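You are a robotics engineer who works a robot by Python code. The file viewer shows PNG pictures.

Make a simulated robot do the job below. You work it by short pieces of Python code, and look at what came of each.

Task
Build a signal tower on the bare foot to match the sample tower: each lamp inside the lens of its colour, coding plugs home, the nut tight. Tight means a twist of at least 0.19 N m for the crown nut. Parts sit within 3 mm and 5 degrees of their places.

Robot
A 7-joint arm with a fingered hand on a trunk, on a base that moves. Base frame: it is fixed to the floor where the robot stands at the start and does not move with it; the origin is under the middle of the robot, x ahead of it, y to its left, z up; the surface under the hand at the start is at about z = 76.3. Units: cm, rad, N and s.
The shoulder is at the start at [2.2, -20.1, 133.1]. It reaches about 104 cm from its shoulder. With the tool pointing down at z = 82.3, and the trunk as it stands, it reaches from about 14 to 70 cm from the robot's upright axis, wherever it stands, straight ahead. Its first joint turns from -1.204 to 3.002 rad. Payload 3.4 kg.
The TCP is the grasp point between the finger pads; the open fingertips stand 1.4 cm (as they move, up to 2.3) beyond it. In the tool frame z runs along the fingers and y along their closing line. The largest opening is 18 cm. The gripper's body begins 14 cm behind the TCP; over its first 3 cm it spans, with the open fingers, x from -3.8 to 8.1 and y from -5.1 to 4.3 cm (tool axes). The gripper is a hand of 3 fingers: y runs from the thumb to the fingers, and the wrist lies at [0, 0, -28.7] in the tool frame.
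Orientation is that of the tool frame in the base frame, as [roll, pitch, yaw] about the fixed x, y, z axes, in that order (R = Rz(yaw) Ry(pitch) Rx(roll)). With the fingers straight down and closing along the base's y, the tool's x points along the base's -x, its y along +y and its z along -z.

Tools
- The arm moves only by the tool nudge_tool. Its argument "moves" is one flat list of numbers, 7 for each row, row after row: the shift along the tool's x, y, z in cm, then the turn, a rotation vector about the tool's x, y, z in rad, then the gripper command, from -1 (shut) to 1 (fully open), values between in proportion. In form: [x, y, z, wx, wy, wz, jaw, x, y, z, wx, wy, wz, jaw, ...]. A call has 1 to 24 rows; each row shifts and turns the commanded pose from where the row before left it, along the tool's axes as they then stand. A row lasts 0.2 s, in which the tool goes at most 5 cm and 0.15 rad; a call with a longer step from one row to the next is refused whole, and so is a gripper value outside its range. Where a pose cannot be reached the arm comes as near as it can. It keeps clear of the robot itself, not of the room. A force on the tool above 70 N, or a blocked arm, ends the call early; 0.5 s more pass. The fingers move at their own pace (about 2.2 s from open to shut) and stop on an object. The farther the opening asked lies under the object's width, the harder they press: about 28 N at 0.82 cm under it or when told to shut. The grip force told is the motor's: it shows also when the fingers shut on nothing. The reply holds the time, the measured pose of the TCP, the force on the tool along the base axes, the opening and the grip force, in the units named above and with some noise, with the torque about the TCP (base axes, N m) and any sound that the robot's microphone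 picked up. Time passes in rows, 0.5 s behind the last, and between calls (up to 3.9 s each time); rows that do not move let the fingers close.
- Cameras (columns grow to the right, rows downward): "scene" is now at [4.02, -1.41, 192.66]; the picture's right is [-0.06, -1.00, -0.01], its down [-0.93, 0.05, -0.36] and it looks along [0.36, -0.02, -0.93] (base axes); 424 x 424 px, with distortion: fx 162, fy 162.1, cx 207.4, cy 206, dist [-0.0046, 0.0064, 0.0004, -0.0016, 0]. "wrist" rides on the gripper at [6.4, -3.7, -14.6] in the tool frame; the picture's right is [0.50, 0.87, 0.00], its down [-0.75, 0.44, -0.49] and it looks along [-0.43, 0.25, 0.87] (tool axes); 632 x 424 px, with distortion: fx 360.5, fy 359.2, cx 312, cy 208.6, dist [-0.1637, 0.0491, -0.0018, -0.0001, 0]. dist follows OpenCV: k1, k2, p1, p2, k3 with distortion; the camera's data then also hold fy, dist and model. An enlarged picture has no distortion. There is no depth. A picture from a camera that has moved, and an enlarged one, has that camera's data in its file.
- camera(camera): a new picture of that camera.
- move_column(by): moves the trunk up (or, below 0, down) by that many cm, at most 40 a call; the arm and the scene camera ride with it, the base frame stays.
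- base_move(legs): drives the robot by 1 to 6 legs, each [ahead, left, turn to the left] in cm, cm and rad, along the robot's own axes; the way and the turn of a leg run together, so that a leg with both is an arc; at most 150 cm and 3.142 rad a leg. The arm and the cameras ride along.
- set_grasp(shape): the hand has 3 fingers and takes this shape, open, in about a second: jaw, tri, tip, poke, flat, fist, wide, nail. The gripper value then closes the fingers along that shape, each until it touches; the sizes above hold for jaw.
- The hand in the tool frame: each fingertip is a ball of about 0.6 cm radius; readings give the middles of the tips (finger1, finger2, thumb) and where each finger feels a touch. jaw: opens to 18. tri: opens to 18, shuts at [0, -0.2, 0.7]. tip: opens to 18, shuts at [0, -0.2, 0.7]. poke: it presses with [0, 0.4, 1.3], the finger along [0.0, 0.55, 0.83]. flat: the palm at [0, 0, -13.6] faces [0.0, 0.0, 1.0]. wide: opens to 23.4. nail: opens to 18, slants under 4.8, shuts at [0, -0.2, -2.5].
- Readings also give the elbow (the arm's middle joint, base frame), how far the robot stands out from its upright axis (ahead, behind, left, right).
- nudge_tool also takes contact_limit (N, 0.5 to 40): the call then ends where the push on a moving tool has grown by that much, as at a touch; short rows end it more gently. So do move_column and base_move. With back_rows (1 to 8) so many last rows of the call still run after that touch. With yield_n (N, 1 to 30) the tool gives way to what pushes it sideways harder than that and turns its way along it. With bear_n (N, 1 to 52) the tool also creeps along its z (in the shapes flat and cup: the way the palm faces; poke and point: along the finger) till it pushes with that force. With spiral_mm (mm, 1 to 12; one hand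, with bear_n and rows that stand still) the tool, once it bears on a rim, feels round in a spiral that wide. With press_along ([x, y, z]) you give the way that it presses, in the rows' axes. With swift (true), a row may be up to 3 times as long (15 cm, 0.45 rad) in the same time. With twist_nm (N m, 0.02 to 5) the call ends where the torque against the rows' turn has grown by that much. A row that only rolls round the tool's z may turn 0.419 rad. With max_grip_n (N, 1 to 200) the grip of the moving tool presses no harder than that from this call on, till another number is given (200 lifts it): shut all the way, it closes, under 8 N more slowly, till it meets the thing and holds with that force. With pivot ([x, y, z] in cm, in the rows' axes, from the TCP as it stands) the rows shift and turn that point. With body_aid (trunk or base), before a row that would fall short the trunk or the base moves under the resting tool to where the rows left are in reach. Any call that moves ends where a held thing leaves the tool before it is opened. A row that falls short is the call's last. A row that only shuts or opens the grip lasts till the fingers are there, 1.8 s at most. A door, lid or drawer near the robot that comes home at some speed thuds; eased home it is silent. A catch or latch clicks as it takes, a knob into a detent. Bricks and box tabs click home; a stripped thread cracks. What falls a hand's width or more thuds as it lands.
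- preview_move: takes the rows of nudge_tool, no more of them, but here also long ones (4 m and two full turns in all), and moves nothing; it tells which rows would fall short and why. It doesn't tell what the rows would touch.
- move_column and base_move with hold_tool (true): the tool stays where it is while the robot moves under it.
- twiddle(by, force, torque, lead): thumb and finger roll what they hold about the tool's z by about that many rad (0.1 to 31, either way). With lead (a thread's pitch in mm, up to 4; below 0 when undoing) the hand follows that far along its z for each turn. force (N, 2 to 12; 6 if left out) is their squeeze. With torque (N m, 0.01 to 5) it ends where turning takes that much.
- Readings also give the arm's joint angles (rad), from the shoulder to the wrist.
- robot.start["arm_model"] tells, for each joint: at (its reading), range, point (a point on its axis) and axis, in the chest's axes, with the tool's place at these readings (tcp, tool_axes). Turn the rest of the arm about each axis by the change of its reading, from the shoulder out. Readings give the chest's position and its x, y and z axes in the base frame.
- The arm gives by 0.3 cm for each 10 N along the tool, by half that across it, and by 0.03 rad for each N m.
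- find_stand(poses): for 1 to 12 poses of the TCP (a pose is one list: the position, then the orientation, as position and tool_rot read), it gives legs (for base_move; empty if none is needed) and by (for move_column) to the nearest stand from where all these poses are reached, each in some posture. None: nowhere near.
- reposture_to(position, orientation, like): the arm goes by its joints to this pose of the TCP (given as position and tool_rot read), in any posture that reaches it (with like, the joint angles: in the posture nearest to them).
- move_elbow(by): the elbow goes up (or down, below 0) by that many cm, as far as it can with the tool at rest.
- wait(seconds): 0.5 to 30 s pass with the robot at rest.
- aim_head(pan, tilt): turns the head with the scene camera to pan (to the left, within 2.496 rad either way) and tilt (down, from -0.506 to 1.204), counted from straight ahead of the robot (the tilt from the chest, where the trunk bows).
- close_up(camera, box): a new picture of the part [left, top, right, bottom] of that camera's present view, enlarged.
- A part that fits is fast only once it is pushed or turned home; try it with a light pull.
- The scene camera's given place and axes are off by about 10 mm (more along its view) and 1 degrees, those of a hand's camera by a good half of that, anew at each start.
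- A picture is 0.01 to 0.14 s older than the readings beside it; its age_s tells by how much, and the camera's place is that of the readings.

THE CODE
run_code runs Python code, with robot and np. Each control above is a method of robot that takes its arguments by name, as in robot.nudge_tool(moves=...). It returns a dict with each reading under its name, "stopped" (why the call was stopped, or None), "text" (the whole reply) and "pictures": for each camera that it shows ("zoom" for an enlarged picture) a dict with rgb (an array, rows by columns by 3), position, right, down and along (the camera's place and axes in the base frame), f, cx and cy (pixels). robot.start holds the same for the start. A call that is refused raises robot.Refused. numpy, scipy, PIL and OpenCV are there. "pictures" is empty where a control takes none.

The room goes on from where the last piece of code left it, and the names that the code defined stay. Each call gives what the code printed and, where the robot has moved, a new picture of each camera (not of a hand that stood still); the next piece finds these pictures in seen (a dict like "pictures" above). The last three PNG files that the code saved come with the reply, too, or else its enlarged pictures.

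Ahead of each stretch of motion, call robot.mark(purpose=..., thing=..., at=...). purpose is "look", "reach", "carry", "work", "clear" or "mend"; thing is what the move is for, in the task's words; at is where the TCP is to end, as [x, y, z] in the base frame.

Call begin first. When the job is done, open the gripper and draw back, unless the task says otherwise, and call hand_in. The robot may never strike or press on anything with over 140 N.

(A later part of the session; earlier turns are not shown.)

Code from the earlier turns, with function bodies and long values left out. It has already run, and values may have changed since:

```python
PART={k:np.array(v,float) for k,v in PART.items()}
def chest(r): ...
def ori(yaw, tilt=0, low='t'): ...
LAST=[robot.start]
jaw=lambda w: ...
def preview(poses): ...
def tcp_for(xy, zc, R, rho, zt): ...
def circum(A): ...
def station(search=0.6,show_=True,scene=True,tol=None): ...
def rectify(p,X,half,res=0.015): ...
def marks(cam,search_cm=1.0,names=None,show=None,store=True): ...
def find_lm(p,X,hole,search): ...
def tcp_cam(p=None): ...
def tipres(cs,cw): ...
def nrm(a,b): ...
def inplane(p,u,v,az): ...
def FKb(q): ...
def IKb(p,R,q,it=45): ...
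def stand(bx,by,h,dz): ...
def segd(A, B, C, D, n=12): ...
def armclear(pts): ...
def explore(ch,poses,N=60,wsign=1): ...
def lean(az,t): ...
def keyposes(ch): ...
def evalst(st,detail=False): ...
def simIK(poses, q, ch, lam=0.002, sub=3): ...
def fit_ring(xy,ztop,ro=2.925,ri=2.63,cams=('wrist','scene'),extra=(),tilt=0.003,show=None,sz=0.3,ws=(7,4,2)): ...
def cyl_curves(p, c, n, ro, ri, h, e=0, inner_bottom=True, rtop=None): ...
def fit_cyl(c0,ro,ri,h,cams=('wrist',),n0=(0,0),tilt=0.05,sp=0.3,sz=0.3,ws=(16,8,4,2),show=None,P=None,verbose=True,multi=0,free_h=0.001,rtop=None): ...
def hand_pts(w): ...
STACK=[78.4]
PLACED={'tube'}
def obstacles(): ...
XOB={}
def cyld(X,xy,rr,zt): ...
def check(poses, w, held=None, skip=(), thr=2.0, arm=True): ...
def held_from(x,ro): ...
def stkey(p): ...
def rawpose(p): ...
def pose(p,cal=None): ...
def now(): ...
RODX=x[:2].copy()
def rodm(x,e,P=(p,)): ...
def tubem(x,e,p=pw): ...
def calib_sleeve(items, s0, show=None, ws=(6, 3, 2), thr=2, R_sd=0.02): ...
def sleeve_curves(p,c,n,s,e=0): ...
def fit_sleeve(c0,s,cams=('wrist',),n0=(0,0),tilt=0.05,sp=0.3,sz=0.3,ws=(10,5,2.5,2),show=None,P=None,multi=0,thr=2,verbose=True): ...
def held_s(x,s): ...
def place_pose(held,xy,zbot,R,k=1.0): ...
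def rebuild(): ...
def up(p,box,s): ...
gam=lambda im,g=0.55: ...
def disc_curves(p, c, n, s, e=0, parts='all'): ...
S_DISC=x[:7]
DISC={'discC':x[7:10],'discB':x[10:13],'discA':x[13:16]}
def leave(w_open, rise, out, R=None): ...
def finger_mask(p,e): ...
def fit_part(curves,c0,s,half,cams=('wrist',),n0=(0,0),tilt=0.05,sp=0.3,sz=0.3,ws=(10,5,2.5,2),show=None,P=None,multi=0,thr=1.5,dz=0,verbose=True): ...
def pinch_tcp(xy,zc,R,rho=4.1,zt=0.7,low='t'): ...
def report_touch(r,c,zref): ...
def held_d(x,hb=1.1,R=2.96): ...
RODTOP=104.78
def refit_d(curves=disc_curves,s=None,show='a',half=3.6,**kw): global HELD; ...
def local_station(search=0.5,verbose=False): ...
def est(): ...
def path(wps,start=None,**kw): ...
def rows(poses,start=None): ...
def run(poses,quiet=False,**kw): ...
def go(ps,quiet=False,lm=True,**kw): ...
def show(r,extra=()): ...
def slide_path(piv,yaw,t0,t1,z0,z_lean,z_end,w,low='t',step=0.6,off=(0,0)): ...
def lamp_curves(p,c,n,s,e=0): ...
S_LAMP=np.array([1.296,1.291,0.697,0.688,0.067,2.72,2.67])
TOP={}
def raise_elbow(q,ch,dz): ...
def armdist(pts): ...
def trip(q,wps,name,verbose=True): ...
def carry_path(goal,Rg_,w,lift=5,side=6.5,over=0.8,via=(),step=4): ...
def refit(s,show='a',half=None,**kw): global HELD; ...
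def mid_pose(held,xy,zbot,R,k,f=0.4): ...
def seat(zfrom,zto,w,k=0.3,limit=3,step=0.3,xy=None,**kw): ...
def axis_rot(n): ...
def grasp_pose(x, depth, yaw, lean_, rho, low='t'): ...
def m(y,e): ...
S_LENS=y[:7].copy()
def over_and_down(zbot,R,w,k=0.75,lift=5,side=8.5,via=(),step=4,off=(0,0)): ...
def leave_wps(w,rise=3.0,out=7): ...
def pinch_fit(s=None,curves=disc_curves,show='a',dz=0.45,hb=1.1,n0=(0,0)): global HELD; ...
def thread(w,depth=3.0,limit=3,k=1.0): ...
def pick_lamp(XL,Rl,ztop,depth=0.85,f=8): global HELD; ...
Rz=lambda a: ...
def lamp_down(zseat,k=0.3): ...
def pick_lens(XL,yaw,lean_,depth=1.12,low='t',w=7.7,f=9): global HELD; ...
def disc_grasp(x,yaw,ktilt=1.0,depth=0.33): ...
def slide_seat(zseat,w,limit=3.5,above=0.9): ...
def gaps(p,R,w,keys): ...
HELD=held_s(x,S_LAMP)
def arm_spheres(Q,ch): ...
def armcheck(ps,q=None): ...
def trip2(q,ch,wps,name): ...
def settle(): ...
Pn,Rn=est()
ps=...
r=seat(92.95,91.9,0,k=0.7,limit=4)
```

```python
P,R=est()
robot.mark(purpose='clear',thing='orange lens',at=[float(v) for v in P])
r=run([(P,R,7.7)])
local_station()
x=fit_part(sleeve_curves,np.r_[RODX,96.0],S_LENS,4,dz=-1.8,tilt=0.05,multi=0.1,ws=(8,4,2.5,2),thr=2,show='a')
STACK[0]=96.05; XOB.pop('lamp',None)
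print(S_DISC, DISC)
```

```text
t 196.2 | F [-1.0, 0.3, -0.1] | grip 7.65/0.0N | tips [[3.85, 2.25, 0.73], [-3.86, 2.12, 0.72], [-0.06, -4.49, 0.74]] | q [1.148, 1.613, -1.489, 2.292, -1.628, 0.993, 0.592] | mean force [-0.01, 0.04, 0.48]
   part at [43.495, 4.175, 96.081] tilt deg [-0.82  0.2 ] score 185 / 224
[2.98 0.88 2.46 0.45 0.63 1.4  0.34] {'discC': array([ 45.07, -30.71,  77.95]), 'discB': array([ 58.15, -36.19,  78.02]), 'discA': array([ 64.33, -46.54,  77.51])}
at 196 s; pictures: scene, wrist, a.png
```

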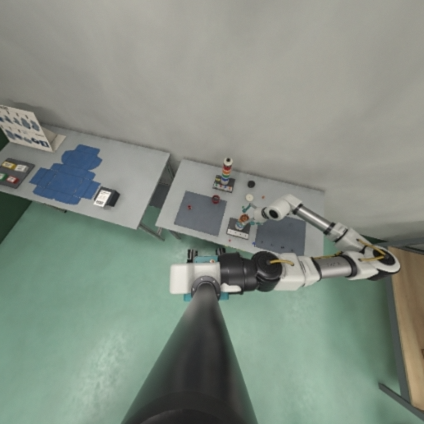

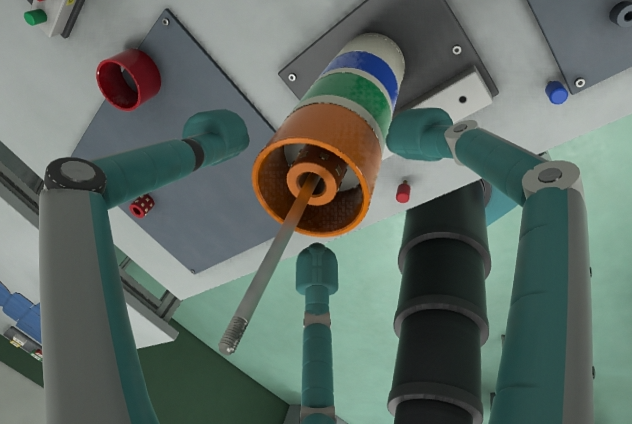

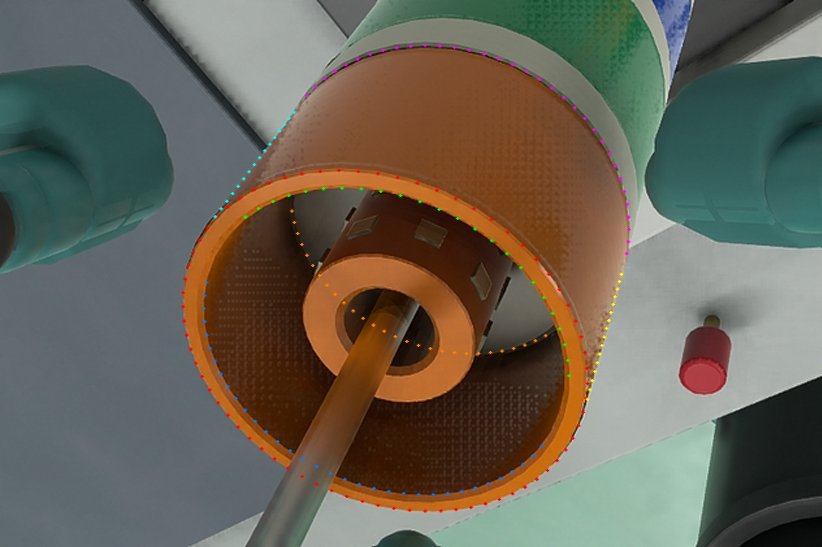

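```python
Pn,Rn,u,lw=leave_wps(7.7,rise=3.0,out=8)
xd=np.r_[DISC['discA'],0,0]
ch=chest(LAST[0])
for yaw,yaw2 in ((110,90),(90,60),(60,30),(90,90)):
    g,Rg_=disc_grasp(xd,yaw)
    ps=path(lw+[(np.array([58,-36,93.]),Rg_,7.9),(g+[0,0,3],Rg_,7.9)],step=4.5,blend=2.5)
    print(yaw,len(ps)); check(ps,7.7,arm=False); q=armcheck(ps)
    q=trip2(q,ch,[(g,Rg_)],'down')
    R2=ori(yaw2,0)
    q=trip2(q,ch,[(g+[0,0,5],Rg_),(np.array([47,-4,108.5]),R2),(np.r_[RODX,107.3],R2)],'carry')
    q=trip2(q,ch,[(np.r_[RODX,97.3],R2)],'seat')
```

```text
110 16
clearances under 2.0: {'stack': '0.5@0', 'discA': '1.6@15'} 
arm: q [ 0.93  1.32 -1.69  0.54 -0.96  1.08 -0.94] elbow [ 35. -32. 125.] gap rod 16.7 stack 23.8 sample 38.3 err 0.0 margin 0.22
  down    [ 0.85  1.24 -1.68  0.42 -0.87  1.06 -1.  ] elb [ 36. -31. 122.] rod 27 sample 58 err 0.0 margin 0.39
  carry   [ 1.42  1.31 -1.29  2.28 -1.52  1.7   1.32] elb [ 38. -31. 131.] rod 26 sample 36 err 0.0 margin 0.23
  seat    [ 1.25  1.31 -1.41  2.27 -1.74  1.51  1.31] elb [ 38. -31. 129.] rod 17 sample 30 err 0.0 margin 0.23
90 16
clearances under 2.0: {'stack': '0.5@0', 'discA': '1.6@15'} 
arm: q [ 0.92  1.32 -1.67  0.53 -0.97  1.08 -0.58] elbow [ 35. -32. 125.] gap rod 16.7 stack 23.8 sample 38.3 err 0.0 margin 0.22
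  down    [ 0.84  1.24 -1.67  0.42 -0.88  1.06 -0.65] elb [ 36. -31. 122.] rod 27 sample 58 err 0.0 margin 0.39
  carry   [ 1.4   1.3  -1.27  2.28 -1.52  1.7   1.85] elb [ 38. -31. 131.] rod 26 sample 36 err 0.0 margin 0.23
  seat    [ 1.23  1.3  -1.39  2.27 -1.74  1.51  1.83] elb [ 38. -31. 129.] rod 17 sample 30 err 0.0 margin 0.23
60 16
clearances under 2.0: {'stack': '0.5@0', 'discA': '1.6@15'} 
arm: q [ 0.91  1.32 -1.65  0.53 -0.98  1.08 -0.06] elbow [ 35. -32. 125.] gap rod 16.7 stack 23.8 sample 38.3 err 0.0 margin 0.22
  down    [ 0.83  1.24 -1.64  0.42 -0.9   1.07 -0.12] elb [ 36. -31. 122.] rod 27 sample 58 err 0.0 margin 0.39
  carry   [ 1.38  1.3  -1.25  2.28 -1.52  1.71  2.37] elb [ 38. -31. 131.] rod 26 sample 36 err 0.0 margin 0.23
  seat    [ 1.21  1.3  -1.37  2.27 -1.74  1.52  2.36] elb [ 38. -31. 129.] rod 17 sample 30 err 0.0 margin 0.23
90 16
clearances under 2.0: {'stack': '0.5@0', 'discA': '1.6@15'} 
arm: q [ 0.92  1.32 -1.67  0.53 -0.97  1.08 -0.58] elbow [ 35. -32. 125.] gap rod 16.7 stack 23.8 sample 38.3 err 0.0 margin 0.22
  down    [ 0.84  1.24 -1.67  0.42 -0.88  1.06 -0.65] elb [ 36. -31. 122.] rod 27 sample 58 err 0.0 margin 0.39
  carry   [ 1.4   1.3  -1.27  2.28 -1.52  1.7   1.32] elb [ 38. -31. 131.] rod 26 sample 36 err 0.0 margin 0.23
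  seat    [ 1.23  1.3  -1.39  2.27 -1.74  1.51  1.31] elb [ 38. -31. 129.] rod 17 sample 30 err 0.0 margin 0.23
at 196 s; pictures: none, as the robot has not moved
```

```python
g,Rg_=disc_grasp(xd,110)
ps=path(lw+[(np.array([58,-36,93.]),Rg_,7.9),(g+[0,0,3],Rg_,7.9)],step=4.5,blend=2.5)
print(preview(ps))
robot.mark(purpose='reach',thing='fourth stage disc',at=[float(v) for v in g])
r=go(ps)
xd=fit_part(disc_curves,DISC['discA'],S_DISC,3.8,tilt=0.05,multi=0.25,ws=(12,6,3,2),show='a')
```

```text
16 rows: every row is in reach | fingertips at the last pose, as now bent (base frame): [[63.6, -50.8, 80.3], [61.0, -43.7, 80.3], [68.6, -44.9, 80.3]]
None
t 200.6 | F [0.6, 0.6, -0.6] | grip 7.83/0.1N | tips [[3.87, 2.32, 0.71], [-3.85, 2.31, 0.72], [-0.06, -4.49, 0.74]] | q [0.935, 1.361, -1.672, 0.62, -1.007, 1.052, -0.89]
   at [ 64.32 -46.66  80.98] miss [-0.01 -0.12  0.1 ] mrad [ 0.2 -4.8  1.7] marks 1 elbow [34.51, -32.9, 126.16]
   part at [64.325, -46.451, 77.459] tilt deg [ 0.19 -0.02] score 174 / 227
at 201 s; pictures: scene, wrist, a.png
```

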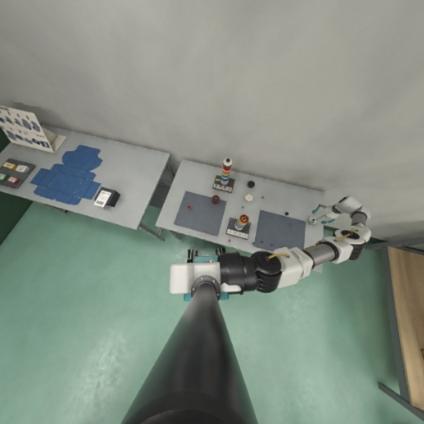

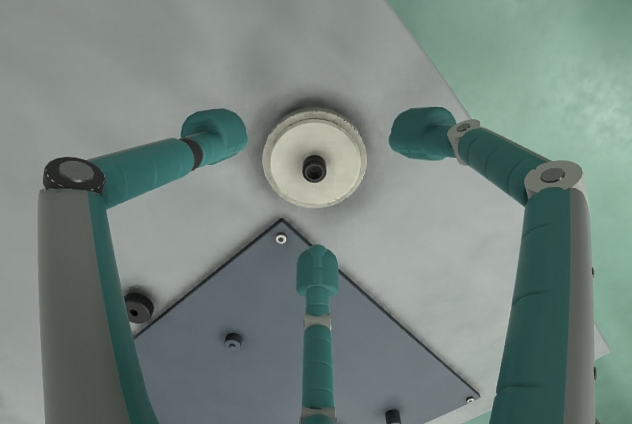

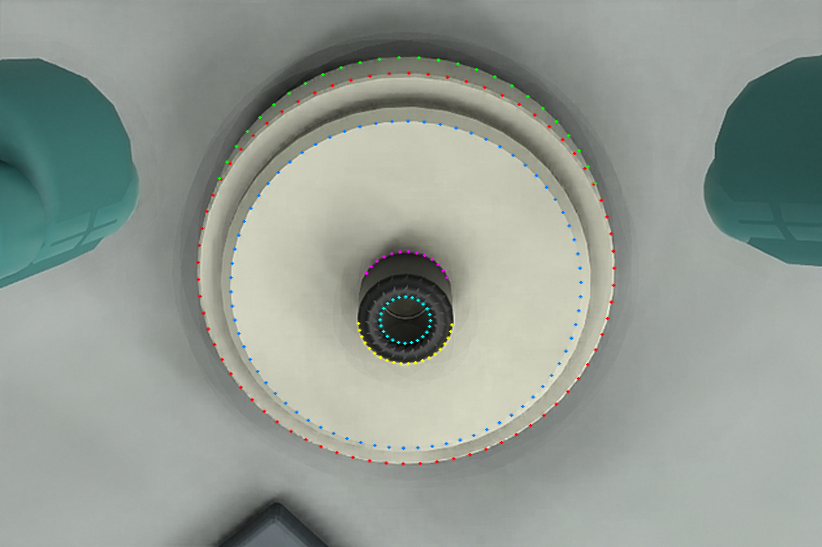

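```python
xg=xd.copy(); xg[2]=0.5*(xd[2]+77.51); xg[3:]=0
g,Rg_=disc_grasp(xg,110)
ps=path([(g+[0,0,0.3],Rg_,7.7)],step=2.0)+[(g,Rg_,7.0),(g,Rg_,0.0)]
r=go(ps,max_grip_n=9)
x=fit_part(disc_curves,xd[:3],S_DISC,3.8,tilt=0.08,multi=0.15,ws=(10,5,3,2),show='a'); report_touch(r,x,x[2]-0.88)
HELD=held_d(x); print(HELD)
```

```text
t 202.6 | F [0.6, 0.8, 0.0] | grip 5.53/8.7N | tips [[3.02, 1.67, 0.67], [-2.9, 1.7, 0.64], [0.0, -3.33, 0.69]] | q [0.859, 1.279, -1.667, 0.508, -0.932, 1.037, -0.941] | touch [[2.59, 1.5, 0.66], [-2.61, 1.52, 0.73], [0.0, -2.81, 0.75]]
   at [ 64.39 -46.35  77.76] miss [ 0.07  0.1  -0.09] mrad [-2.4  5.5  1.2] marks 1 elbow [35.91, -31.32, 123.69]
   part at [64.345, -46.421, 77.427] tilt deg [-0.12  0.01] score 167 / 227
   fingertips radius [3.38 3.38 3.39] height [0.56 0.58 0.5 ]
   touch radius [2.92 3.03 2.87] height [0.56 0.49 0.45]
(array([0.05, 0.06, 1.43]), array([-0.  ,  0.01, -1.  ]), 2.96, 1.1)
at 203 s; pictures: scene, wrist, a.png
```

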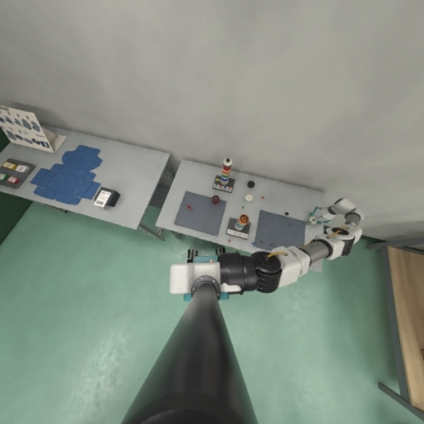

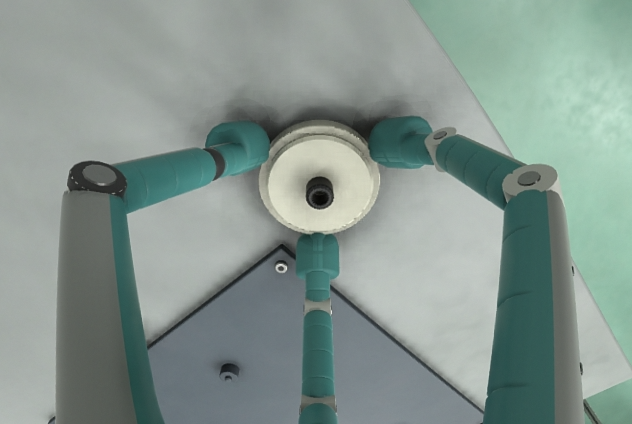

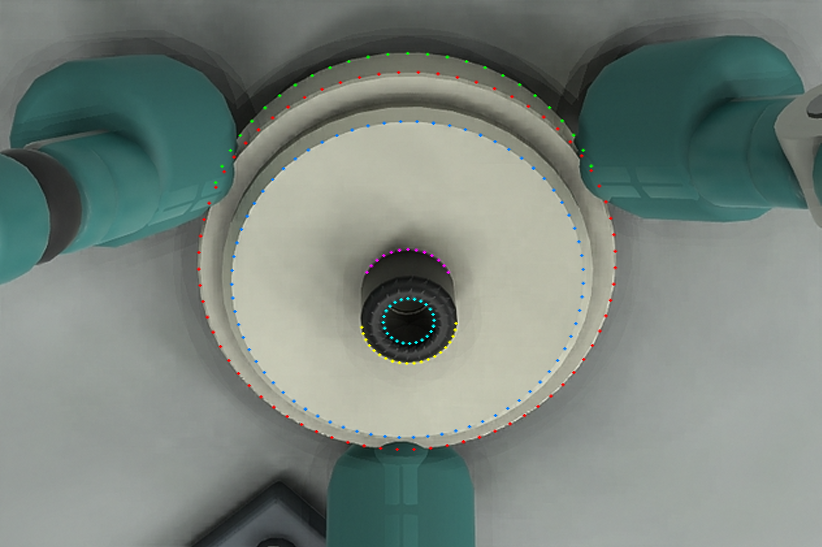

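```python
PLACED.add('discA')
print(S_LAMP, PART['lampR'])
ch=chest(LAST[0])
for yaw in (110,80):
    goal,R1=place_pose(HELD,RODX,RODTOP+0.75,ori(yaw,0))
    ps=carry_path(goal,R1,0,lift=5,step=4.5)
    check(ps,5.6,HELD,arm=False); q=armcheck(ps)
    q=trip2(q,ch,[(np.r_[RODX,97.3],R1)],'seat')
    for yl in (yaw,yaw+20,yaw-30):
        Rl=ori(yl,0)
        q2=trip2(q,ch,[(np.r_[RODX,107.5],R1),(np.array([44.5,14,107]),R1),(np.array([45.8,43.7,85]),Rl),(np.array([45.8,43.7,79.5]),Rl)],'lamp%d'%yl)
        q2=trip2(q2,ch,[(np.array([45.8,43.7,85]),Rl),(np.array([44.5,14,108.5]),R1),(np.r_[RODX,108.5],R1),(np.r_[RODX,100.5],R1)],'back')
```

```text
[1.3  1.29 0.7  0.69 0.07 2.72 2.67] [45.77 43.68]
clearances under 2.0: {'held-rod': '1.8@15'} 
arm: q [ 1.38  1.29 -1.27  2.28 -1.53  1.69  0.98] elbow [ 39. -31. 131.] gap rod 24.7 stack 31.4 sample 35.9 err 0.0 margin 0.23
  seat    [ 1.22  1.3  -1.39  2.27 -1.75  1.51  0.96] elb [ 38. -31. 129.] rod 17 sample 30 err 0.0 margin 0.23
  lamp110 [ 1.11  0.13 -1.55  1.24 -2.    1.39  1.15] elb [ 47.   9. 116.] rod 5 sample 18 err 0.0 margin 0.23
  back    [ 1.26  1.3  -1.34  2.28 -1.68  1.57  0.97] elb [ 38. -31. 130.] rod 6 sample 18 err 0.0 margin 0.23
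  lamp130 [ 1.13  0.13 -1.57  1.24 -1.98  1.38  0.8 ] elb [ 47.   9. 116.] rod 6 sample 18 err 0.0 margin 0.23
  back    [ 1.25  1.3  -1.33  2.28 -1.68  1.58  0.97] elb [ 38. -31. 130.] rod 7 sample 18 err 0.0 margin 0.23
  lamp80  [ 1.1   0.13 -1.52  1.24 -2.02  1.41  1.66] elb [ 47.   9. 115.] rod 5 sample 18 err 0.0 margin 0.23
  back    [ 1.26  1.3  -1.34  2.28 -1.68  1.57  0.97] elb [ 38. -31. 130.] rod 6 sample 18 err 0.0 margin 0.23
clearances under 2.0: {'rod': '1.8@15', 'held-rod': '1.8@15'} 
arm: q [ 1.38  1.3  -1.27  2.28 -1.53  1.69  1.5 ] elbow [ 39. -31. 131.] gap rod 24.8 stack 31.5 sample 36.0 err 0.0 margin 0.23
  seat    [ 1.22  1.3  -1.39  2.27 -1.74  1.51  1.49] elb [ 38. -31. 129.] rod 17 sample 30 err 0.0 margin 0.23
  lamp80  [ 1.12  0.13 -1.55  1.24 -2.    1.39  1.67] elb [ 47.   9. 116.] rod 5 sample 18 err 0.0 margin 0.23
  back    [ 1.26  1.31 -1.34  2.28 -1.68  1.57  1.49] elb [ 38. -31. 130.] rod 6 sample 18 err 0.0 margin 0.23
  lamp100 [ 1.13  0.13 -1.57  1.24 -1.98  1.38  1.33] elb [ 47.   9. 116.] rod 6 sample 18 err 0.0 margin 0.23
  back    [ 1.25  1.31 -1.33  2.28 -1.68  1.57  1.49] elb [ 38. -31. 130.] rod 7 sample 18 err 0.0 margin 0.23
  lamp50  [ 1.1   0.13 -1.53  1.24 -2.02  1.41  2.19] elb [ 47.   9. 115.] rod 5 sample 18 err 0.0 margin 0.23
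  back    [ 1.26  1.31 -1.34  2.28 -1.68  1.57  1.49] elb [ 38. -31. 130.] rod 6 sample 18 err 0.0 margin 0.23
at 203 s; pictures: none, as the robot has not moved
```

```python
goal,R1=place_pose(HELD,RODX,RODTOP+0.75,ori(110,0))
ps=carry_path(goal,R1,0,lift=5,step=4.5); preview(ps)
robot.mark(purpose='carry',thing='fourth stage disc',at=[float(RODX[0]),float(RODX[1]),97.3])
r=go(ps,max_grip_n=9)
x=refit_d()
```

```text
17 rows: every row is in reach | fingertips at the last pose, as now bent (base frame): [[43.2, 1.1, 106.3], [41.2, 6.6, 106.3], [46.8, 5.6, 106.3]]
t 207.4 | F [-0.4, -0.4, 0.0] | grip 5.52/9.1N | tips [[2.94, 1.69, 0.71], [-2.9, 1.7, 0.64], [0.0, -3.33, 0.69]] | q [1.368, 1.274, -1.243, 2.292, -1.532, 1.714, 1.009] | touch [[2.55, 1.5, 0.64], [-2.54, 1.48, 0.75], [-0.02, -2.88, 0.68]]
   at [ 43.51   4.4  107.03] miss [-0.15  0.14  0.06] mrad [-0.1 -1.9  1.1] marks 8 elbow [39.13, -29.73, 131.36]
   part at [43.497, 4.349, 106.708] tilt deg [-0.12 -0.21] score 154 / 227
   bottom centre [43.499, 4.353, 105.608] off the rod [-0.113, 0.168] in tool [0.04 0.02 1.42] [ 0.    0.01 -1.  ]
at 207 s; pictures: scene, wrist, a.png
```

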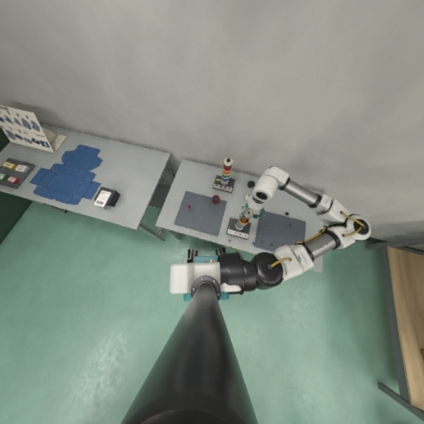

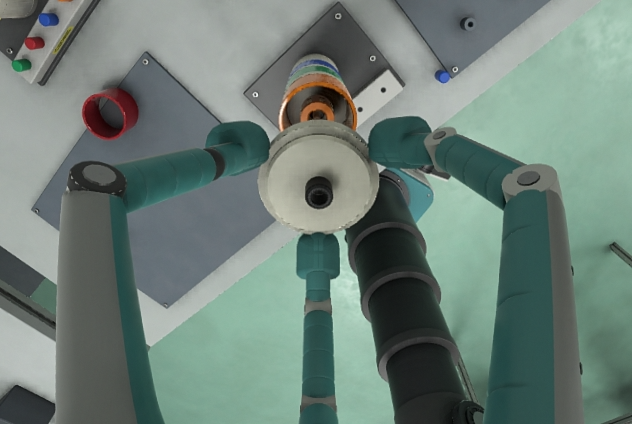

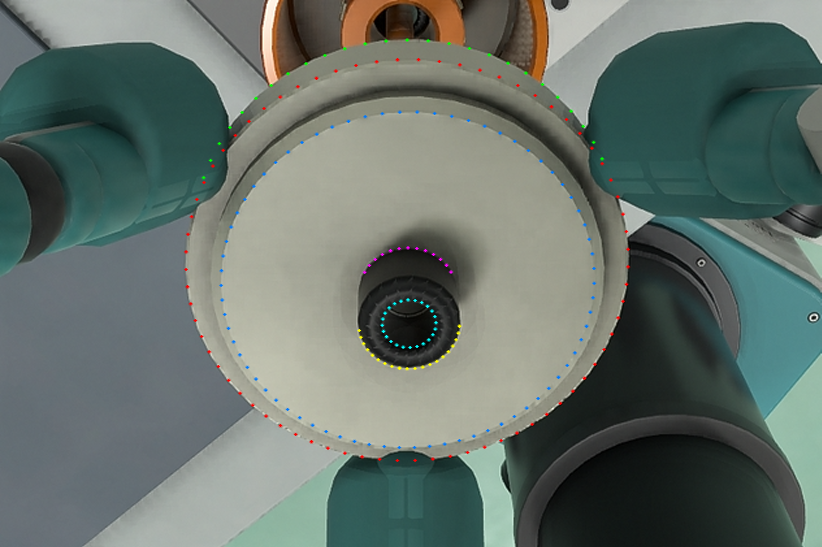

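```python
r=thread(0,2.6)
x=refit_d()
```

```text
STOP stopped in row 4: the force on the tool changed by as much as was aske | t 208.8 | F [-1.6, 0.3, -0.9] | grip 5.52/9.4N | tips [[2.94, 1.69, 0.71], [-2.9, 1.7, 0.64], [0.0, -3.33, 0.69]] | q [1.346, 1.279, -1.251, 2.288, -1.553, 1.695, 0.997] | touch [[2.61, 1.51, 0.63], [-2.58, 1.52, 0.71], [0.01, -2.92, 0.74]]
   at [ 43.69   4.3  106.06] miss [ 0.06  0.06 -0.  ] mrad [ 3.9 -0.7  0.2] marks 8 elbow [38.82, -30.55, 130.68]
   part at [43.649, 4.262, 105.737] tilt deg [-0.05 -0.2 ] score 151 / 227
   bottom centre [43.65, 4.266, 104.637] off the rod [0.038, 0.081] in tool [0.02 0.04 1.42] [ 0.    0.01 -1.  ]
at 209 s; pictures: scene, wrist, a.png
```

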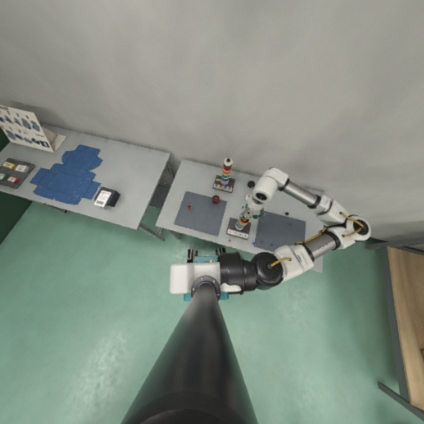

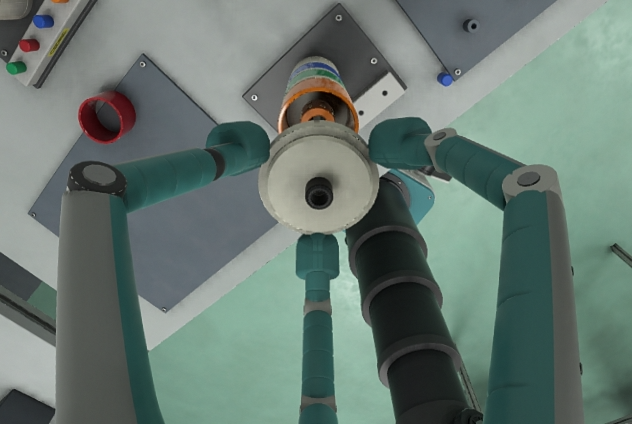

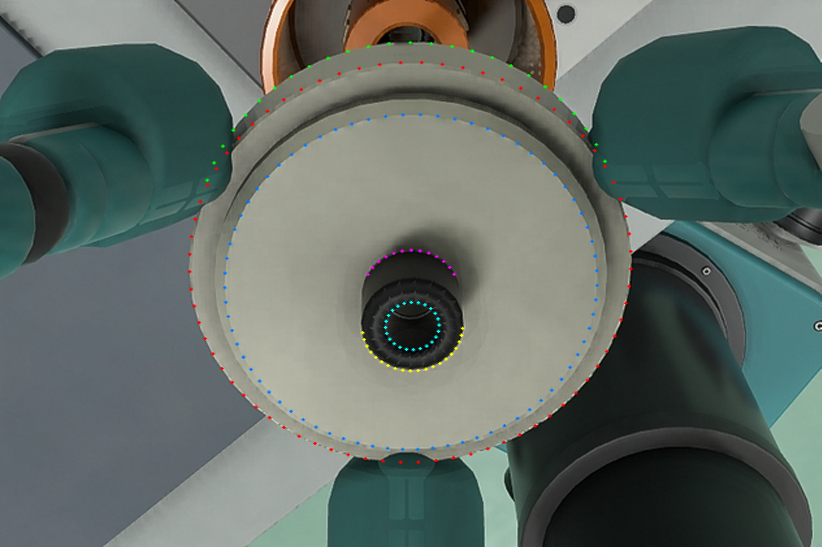

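```python
P,R=est()
p1=P+np.array([-0.10,-0.08,0.03])
ps=[(p1,R,0)]+path([(p1-[0,0,2.2],R,0)],start=(p1,R),step=0.3,ease=False)
r=go(ps,contact_limit=3)
x=refit_d()
```

```text
t 211.1 | F [1.3, 1.2, 0.7] | grip 5.53/9.4N | tips [[2.94, 1.69, 0.71], [-2.9, 1.7, 0.64], [0.0, -3.33, 0.69]] | q [1.306, 1.288, -1.271, 2.293, -1.6, 1.655, 0.991] | touch [[2.5, 1.53, 0.69], [-2.63, 1.47, 0.71], [-0.02, -2.84, 0.65]]
   at [ 43.59   4.31 103.98] miss [0.03 0.12 0.1 ] mrad [-0.8 -2.3 -0.1] marks 7 elbow [38.72, -30.52, 130.06]
   part at [43.584, 4.29, 103.686] tilt deg [-0.41  0.23] score 151 / 227
   bottom centre [43.592, 4.285, 102.586] off the rod [-0.02, 0.1] in tool [ 0.02 -0.    1.4 ] [-0.    0.01 -1.  ]
at 211 s; pictures: scene, wrist, a.png
```

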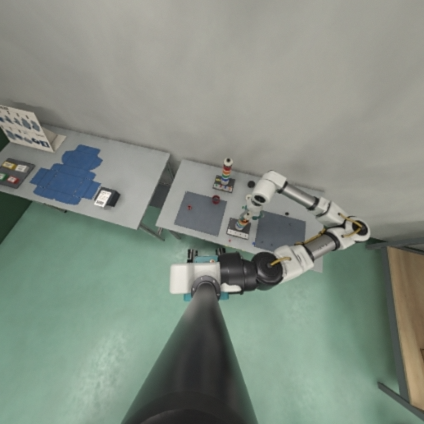

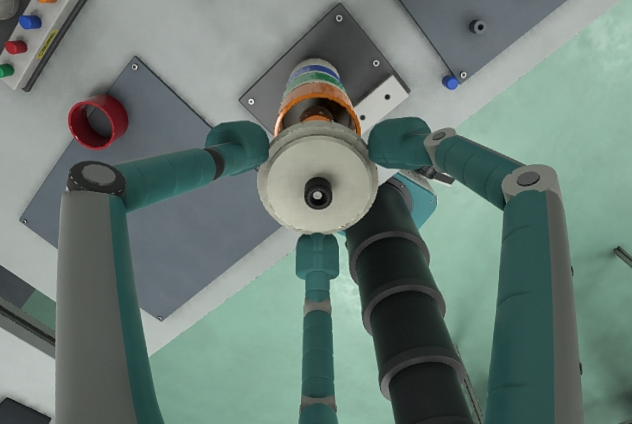

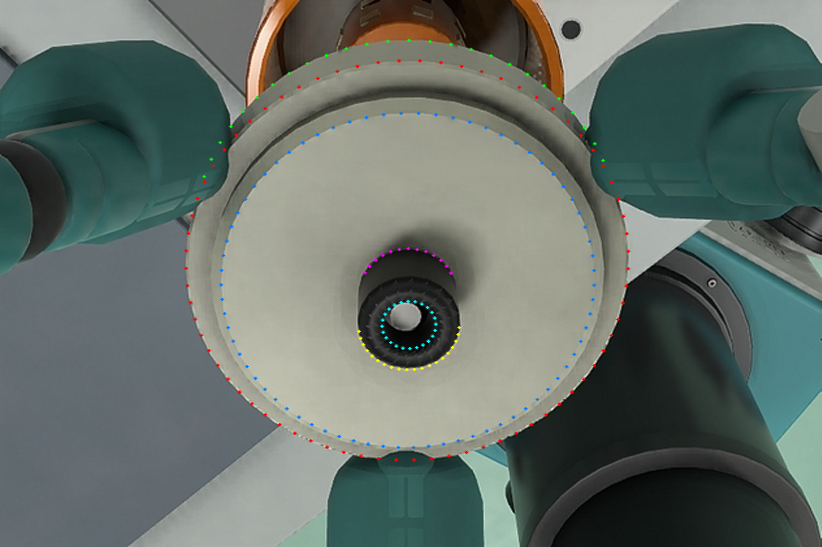

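```python
Pn,Rn=est(); xy=np.array([43.59,4.26])
p,_=place_pose(HELD,xy,95.9+0.9,Rn,0)
ps=path([(p,Rn,0)],step=1.8); check(ps,5.6,skip=('stack',),arm=False); r=go(ps)
if not r['stopped']:
    P,R=est(); p,_=place_pose(HELD,xy,95.9-0.4,R,0); p[:2]=0.5*(p[:2]+P[:2])
    r=go(path([(p,R,0)],step=0.3,ease=False),contact_limit=4)
x=refit_d()
```

```text
clearances under 2.0: {} 
t 212.5 | F [-0.8, 1.5, -0.1] | grip 5.53/8.8N | tips [[2.94, 1.69, 0.71], [-2.9, 1.7, 0.64], [0.0, -3.33, 0.69]] | q [1.199, 1.286, -1.326, 2.279, -1.726, 1.553, 0.979] | touch [[2.5, 1.51, 0.76], [-2.64, 1.49, 0.69], [0.02, -2.96, 0.76]]
   at [43.63  4.18 98.37] miss [ 0.04 -0.1   0.17] mrad [ 2.9  0.7 -0.1] marks 7 elbow [38.42, -30.83, 128.45]
STOP stopped in row 5: the force on the tool changed by as much as was aske | t 214.3 | F [-0.9, 0.7, 2.0] | grip 5.52/8.9N | tips [[2.87, 1.59, 0.65], [-2.9, 1.7, 0.64], [0.0, -3.33, 0.69]] | q [1.178, 1.283, -1.335, 2.272, -1.751, 1.536, 0.979] | touch [[2.63, 1.39, 0.67], [-2.57, 1.52, 0.67], [0.03, -2.96, 0.74]]
   at [43.64  4.2  97.28] miss [ 0.04 -0.05 -0.  ] mrad [ 1.6  1.4 -0.5] marks 7 elbow [38.37, -30.36, 128.24]
   part at [43.638, 4.202, 96.991] tilt deg [-0.1  -0.05] score 164 / 227
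   bottom centre [43.64, 4.203, 95.891] off the rod [0.029, 0.018] in tool [ 0.   -0.02  1.38] [-0.    0.01 -1.  ]
at 214 s; pictures: scene, wrist, a.png
```

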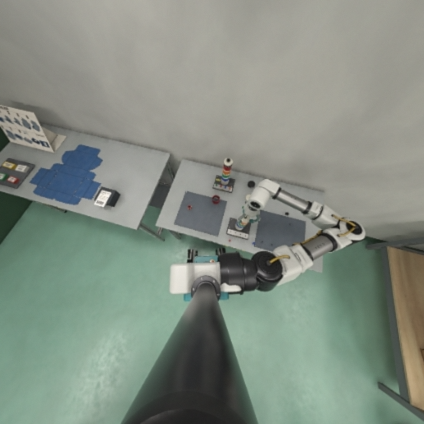

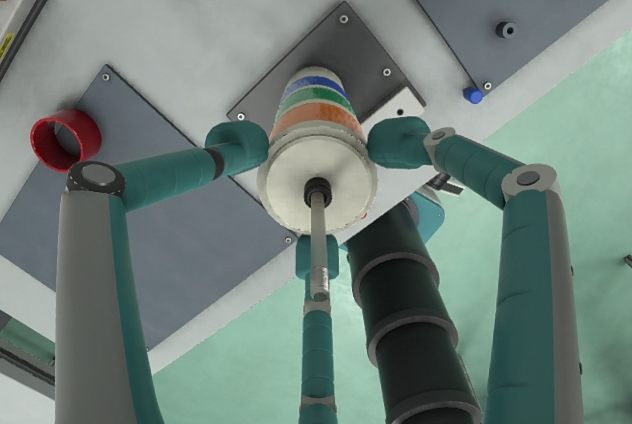

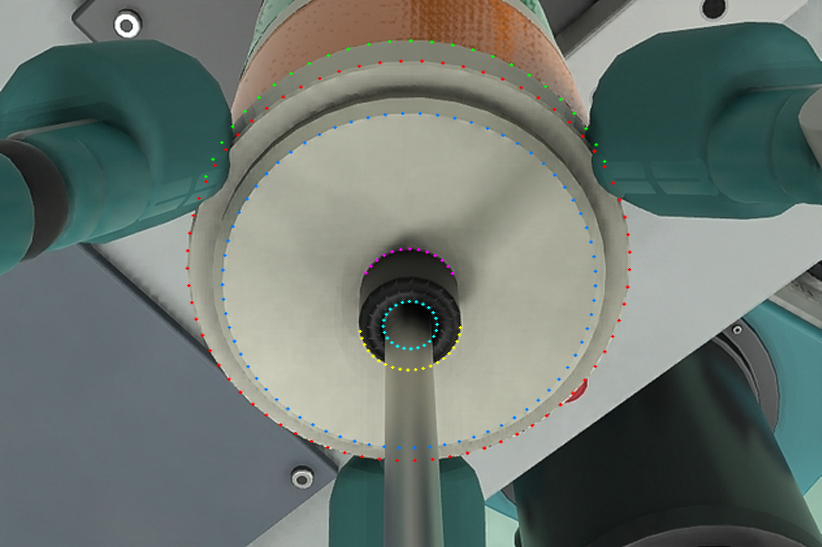

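```python
P,R=est(); STACK[0]=97.45
robot.mark(purpose='clear',thing='fourth stage disc',at=[float(P[0]),float(P[1]),107.0])
r=run([(P,R,7.5)])
Rl=ori(125,0)
XLr=np.r_[PART['lampR'][:2],79.58]
gl=tcp_for(XLr[:2],79.58-0.85,Rl,1.87,0.7)
ps=path([(P+[0,0,10.6],R,7.5),(np.array([44.8,15,107.5]),R,6),(np.array([45.8,38,92.]),Rl,4.2),(gl+[0,0,5],Rl,4.2)],step=4.5,blend=2.0)
check(ps,7.5,arm=False,skip=('stack',)); armcheck(ps); preview(ps)
```

```text
t 215.5 | F [0.0, 0.3, -0.2] | grip 7.46/0.1N | tips [[3.85, 2.09, 0.69], [-3.7, 2.16, 0.7], [-0.06, -4.25, 0.73]] | q [1.176, 1.283, -1.337, 2.272, -1.752, 1.534, 0.979] | mean force [-0.37, 0.63, 1.0]
clearances under 2.0: {'rod': '1.3@3'} 
arm: q [ 1.17  0.16 -1.51  1.33 -1.97  1.47  0.92] elbow [ 48.   8. 118.] gap rod 6.2 stack 12.6 sample 19.0 err 0.0 margin 0.23
15 rows: every row is in reach | fingertips at the last pose, as now bent (base frame): [[46.5, 39.3, 83.6], [42.1, 45.5, 83.6], [49.6, 46.1, 83.6]]
at 215 s; pictures: scene, wrist
```

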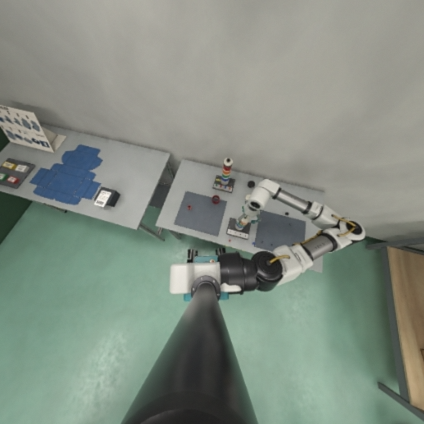

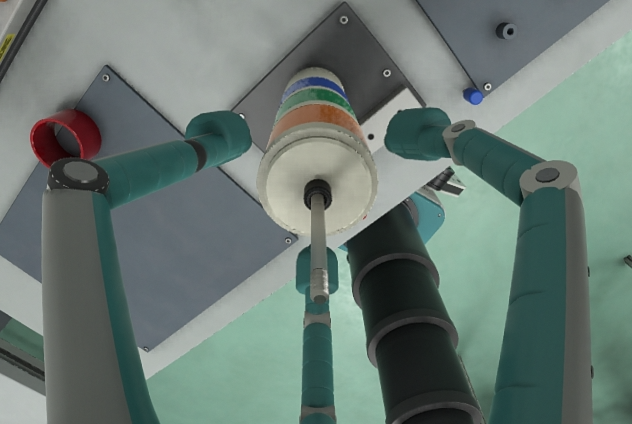

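```python
ps=path([(P+[0,0,11.3],R,7.5),(np.array([44.8,15,108.0]),R,6),(np.array([45.8,38,92.]),Rl,4.2),(gl+[0,0,5],Rl,4.2)],step=4.5,blend=2.0)
check(ps,7.5,arm=False,skip=('stack',))
robot.mark(purpose='reach',thing='red lamp',at=[float(v) for v in gl])
r=go(ps)
XLr=fit_part(sleeve_curves,XLr[:3],S_LAMP,2.5,dz=-1.3,tilt=0.002,sz=0.04,multi=0.25,ws=(12,6,3,2),thr=2,show='a')
armcheck(path([(gl,Rl,4.2)]))
```

```text
clearances under 2.0: {'rod': '1.9@4'} 
t 219.0 | F [0.3, -0.2, -1.0] | grip 4.28/0.1N | tips [[2.27, 1.4, 0.72], [-2.43, 1.33, 0.73], [0.0, -2.79, 0.72]] | q [1.171, 0.148, -1.508, 1.325, -1.963, 1.48, 0.923]
   at [45.89 43.69 84.28] miss [ 0.12  0.01 -0.15] mrad [-6.3  3.  -2.9] marks 1 elbow [47.89, 8.7, 117.71]
   part at [45.783, 43.688, 79.503] tilt deg [0.05 0.05] score 172 / 214
arm: q [ 1.11  0.15 -1.54  1.27 -2.01  1.4   0.89] elbow [ 47.   9. 116.] gap rod 4.1 stack 10.4 sample 18.1 err 0.0 margin 0.55
at 219 s; pictures: scene, wrist, a.png
```

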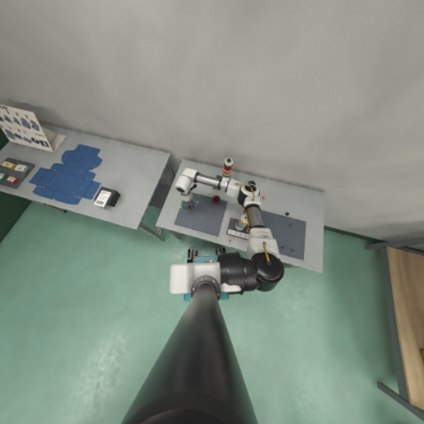

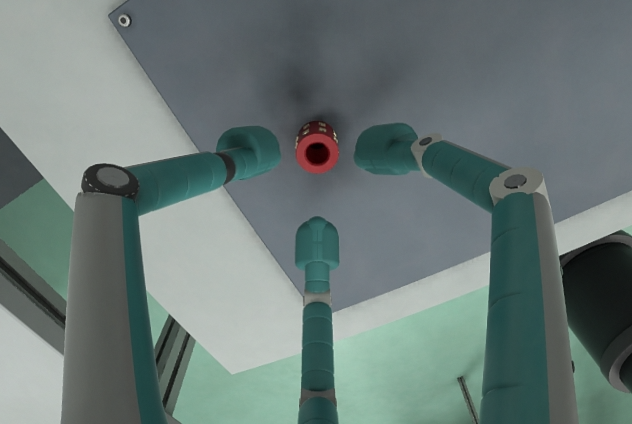

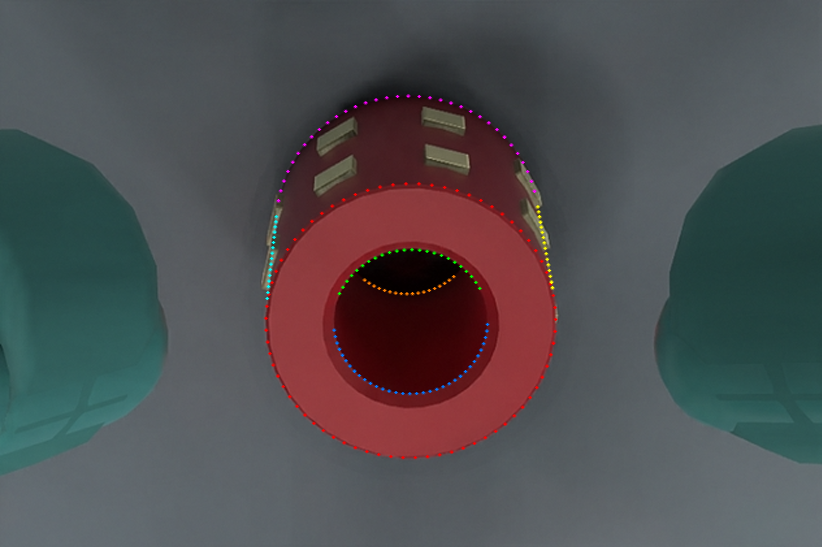

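```python
def pick_lamp(XL,Rl,ztop,depth=0.85,f=8):
    global HELD
    gl=tcp_for(XL[:2],ztop-depth,Rl,1.87,0.7)
    r=go(path([(gl+[0,0,0.45],Rl,4.2)],step=2.5),contact_limit=None) if False else go(path([(gl+[0,0,0.45],Rl,4.2)],step=2.5))
    x=fit_part(sleeve_curves,np.r_[XL[:2],ztop],S_LAMP,2.3,dz=-1.3,tilt=0.002,sz=0.04,multi=0.2,ws=(12,6,3,2),thr=2,show='b')
    if np.linalg.norm(x[:2]-XL[:2])>0.35: print('odd fit'); return None
    g=tcp_for(x[:2],0.5*(ztop+x[2])-depth,Rl,1.87,0.7)
    r=go([(g,Rl,3.3),(g,Rl,0.0)],max_grip_n=f)
    x=fit_part(sleeve_curves,x[:3],S_LAMP,2.3,dz=-1.3,tilt=0.08,sz=0.15,multi=0.15,ws=(12,6,3,2),thr=2,show='a'); report_touch(r,x,x[2]-2.75)
    HELD=held_s(x,S_LAMP); print(HELD[:2],'lean',np.degrees(np.arccos(-HELD[1][2]))); return x
xl=pick_lamp(XLr,Rl,79.55)
```

```text
t 220.3 | F [0.9, 0.6, -0.4] | grip 4.28/0.0N | tips [[2.27, 1.4, 0.72], [-2.43, 1.33, 0.73], [0.0, -2.79, 0.72]] | q [1.115, 0.133, -1.539, 1.262, -2.004, 1.41, 0.897]
   at [45.68 43.7  79.7 ] miss [-0.1   0.02 -0.15] mrad [-4.9  2.7 -3.1] marks 1 elbow [47.01, 8.9, 115.93]
   part at [45.8, 43.743, 79.428] tilt deg [0.07 0.01] score 179 / 208
t 222.0 | F [-0.1, 0.3, 1.0] | grip 2.4/7.9N | tips [[1.44, 0.91, 0.67], [-1.45, 0.89, 0.6], [0.05, -1.65, 0.69]] | q [1.112, 0.131, -1.543, 1.258, -2.012, 1.401, 0.899] | touch [[1.09, 0.54, 0.72], [-1.14, 0.71, 0.71], [0.04, -1.3, 0.7]]
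   at [45.79 43.72 79.47] miss [-0.01 -0.02  0.13] mrad [-3.3 -2.9 -3.1] marks 1 elbow [46.53, 9.1, 115.88]
   part at [45.797, 43.676, 79.584] tilt deg [ 0.13 -0.55] score 143 / 208
   fingertips radius [1.66 1.72 1.67] height [1.97 2.03 1.94]
   touch radius [1.17 1.36 1.32] height [1.92 1.92 1.93]
(array([0.  , 0.02, 2.63]), array([ 0.01,  0.  , -1.  ])) lean 0.7962003180854866
at 222 s; pictures: scene, wrist, b.png, a.png
```

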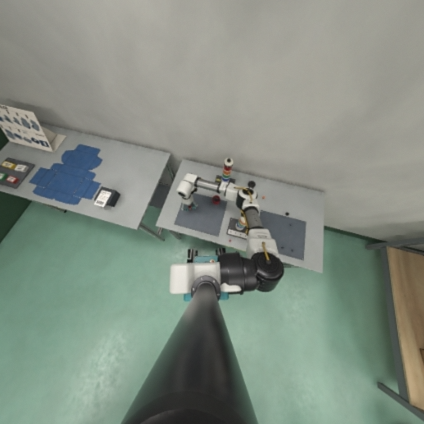

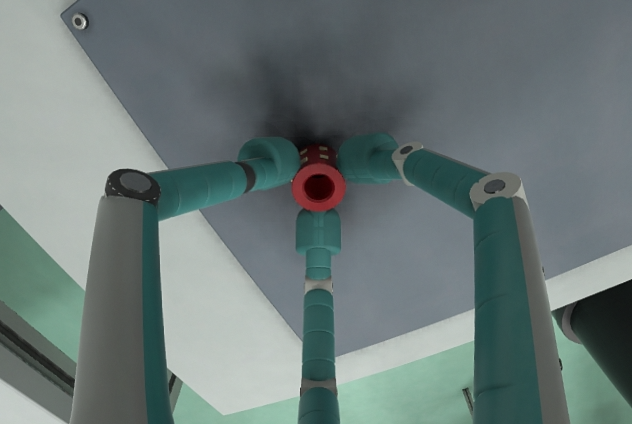

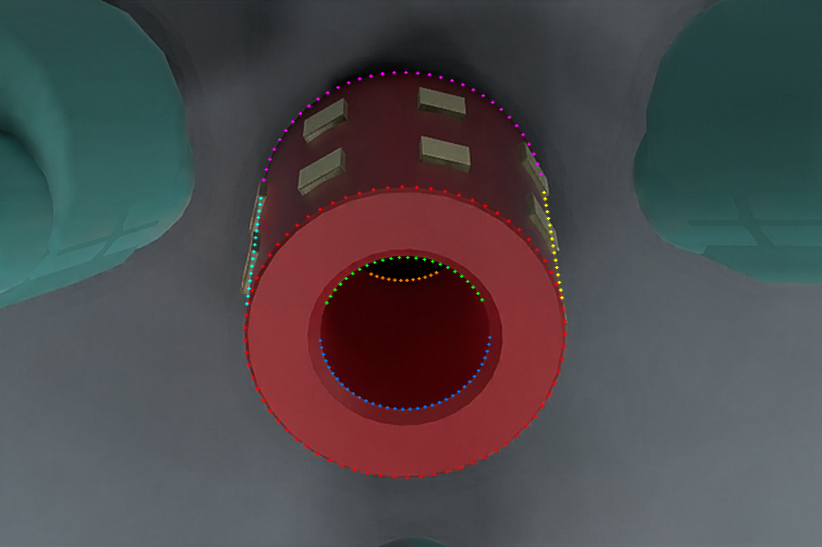

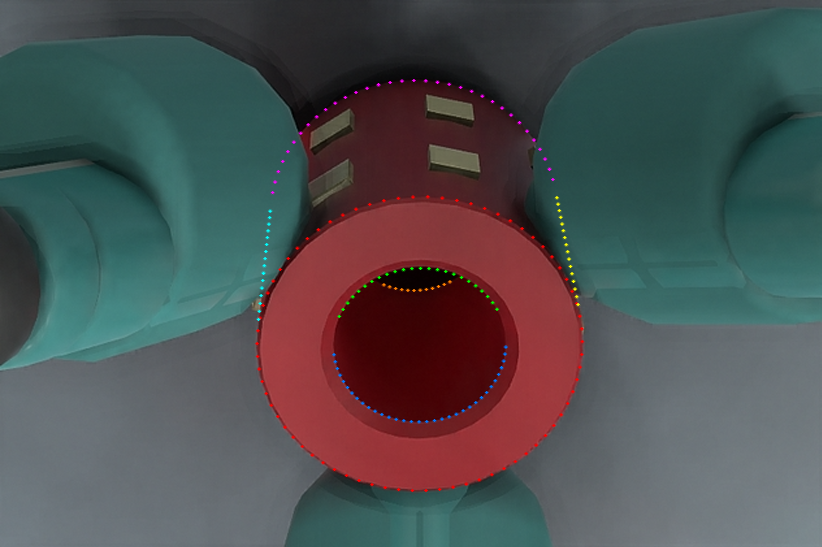

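```python
PLACED.add('lampR')
goal,R1=place_pose(HELD,RODX,RODTOP+0.9,ori(115,0),0.75)
ps=carry_path(goal,R1,0,lift=6,via=[(np.array([45.5,34,97.]),Rl,0)],step=4.5)
check(ps,2.5,HELD,arm=False); q=armcheck(ps); preview(ps)
ch=chest(LAST[0])
q=trip2(q,ch,[(np.r_[RODX,100.2],R1)],'seat')
xr=np.r_[TOP['lensR'][:3],0,0]; print(TOP['lensR'])
for yaw,lean,low in ((115,0,'t'),(115,10,'2' if False else 150),(115,10,210),(115,10,270),(115,10,30),(115,10,90)):
    g,Rg_=grasp_pose(xr,1.12,yaw,lean,3.4,low)
    print(yaw,lean,low,'lean dir',(-Rg_[:2,2]).round(2))
    q2=trip2(q,ch,[(np.r_[RODX,108],R1),(np.array([48,12,107.5]),R1),(g+[0,0,5],Rg_),(g,Rg_)],'lens')
    q2=trip2(q2,ch,[(g+[0,0,5],Rg_),(np.array([48,12,110]),Rg_),(np.r_[RODX,110],Rg_),(np.r_[RODX,100.5],Rg_)],'back')
```

```text
clearances under 2.0: {'held-rod': '1.3@13'} 
arm: q [ 1.36  1.31 -1.2   2.29 -1.51  1.73  0.88] elbow [ 38. -30. 132.] gap rod 5.2 stack 11.5 sample 18.5 err 0.0 margin 0.22
14 rows: every row is in reach | fingertips at the last pose, as now bent (base frame): [[43.6, 2.3, 107.4], [42.4, 5.0, 107.5], [45.4, 4.8, 107.4]]
  seat    [ 1.22  1.32 -1.3   2.29 -1.69  1.57  0.87] elb [ 38. -31. 130.] rod 20 sample 32 err 0.0 margin 0.22
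[57.97 26.5  80.64  0.05 -0.01]
115 0 t lean dir [-0. -0.]
  lens    [ 1.09  0.56 -1.44  1.39 -1.96  1.37  0.75] elb [ 48.  -7. 117.] rod 7 sample 3 err 0.0 margin 0.22
  back    [ 1.21  1.33 -1.28  2.29 -1.68  1.57  0.86] elb [ 37. -31. 130.] rod 9 sample 4 err 0.0 margin 0.22
115 10 150 lean dir [-0.14  0.1 ]
  lens    [ 1.12  0.51 -1.5   1.47 -2.12  1.44  0.92] elb [ 49.  -5. 118.] rod 7 sample 7 err 0.0 margin 0.22
  back    [ 1.26  1.24 -1.33  2.39 -1.84  1.69  1.04] elb [ 40. -29. 129.] rod 8 sample 8 err 0.0 margin 0.12
115 10 210 lean dir [0.02 0.17]
  lens    [ 1.14  0.43 -1.49  1.26 -1.97  1.51  0.77] elb [ 49.  -2. 118.] rod 8 sample 3 err 0.0 margin 0.22
  back    [ 1.26  1.16 -1.34  2.24 -1.71  1.77  0.98] elb [ 42. -26. 128.] rod 9 sample 4 err 0.0 margin 0.06
115 10 270 lean dir [0.16 0.07]
  lens    [ 1.11  0.47 -1.44  1.17 -1.82  1.47  0.61] elb [ 49.  -3. 117.] rod 7 sample -2 err 0.0 margin 0.22
  back    [ 1.21  1.23 -1.29  2.14 -1.58  1.69  0.82] elb [ 40. -28. 128.] rod 9 sample -0 err 0.0 margin 0.12
115 10 30 lean dir [-0.02 -0.17]
  lens    [ 1.02  0.68 -1.39  1.49 -1.92  1.2   0.7 ] elb [ 47. -12. 117.] rod 7 sample 4 err 0.0 margin 0.22
  back    [ 1.13  1.51 -1.26  2.31 -1.62  1.32  0.71] elb [ 32. -35. 132.] rod 8 sample 5 err 0.0 margin 0.19
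115 10 90 lean dir [-0.16 -0.07]
  lens    [ 1.06  0.64 -1.45  1.58 -2.13  1.27  0.9 ] elb [ 48. -10. 117.] rod 6 sample 7 err 0.0 margin 0.22
  back    [ 1.2   1.44 -1.29  2.43 -1.81  1.44  0.91] elb [ 34. -33. 131.] rod 8 sample 8 err 0.0 margin 0.08
at 222 s; pictures: scene, wrist
```

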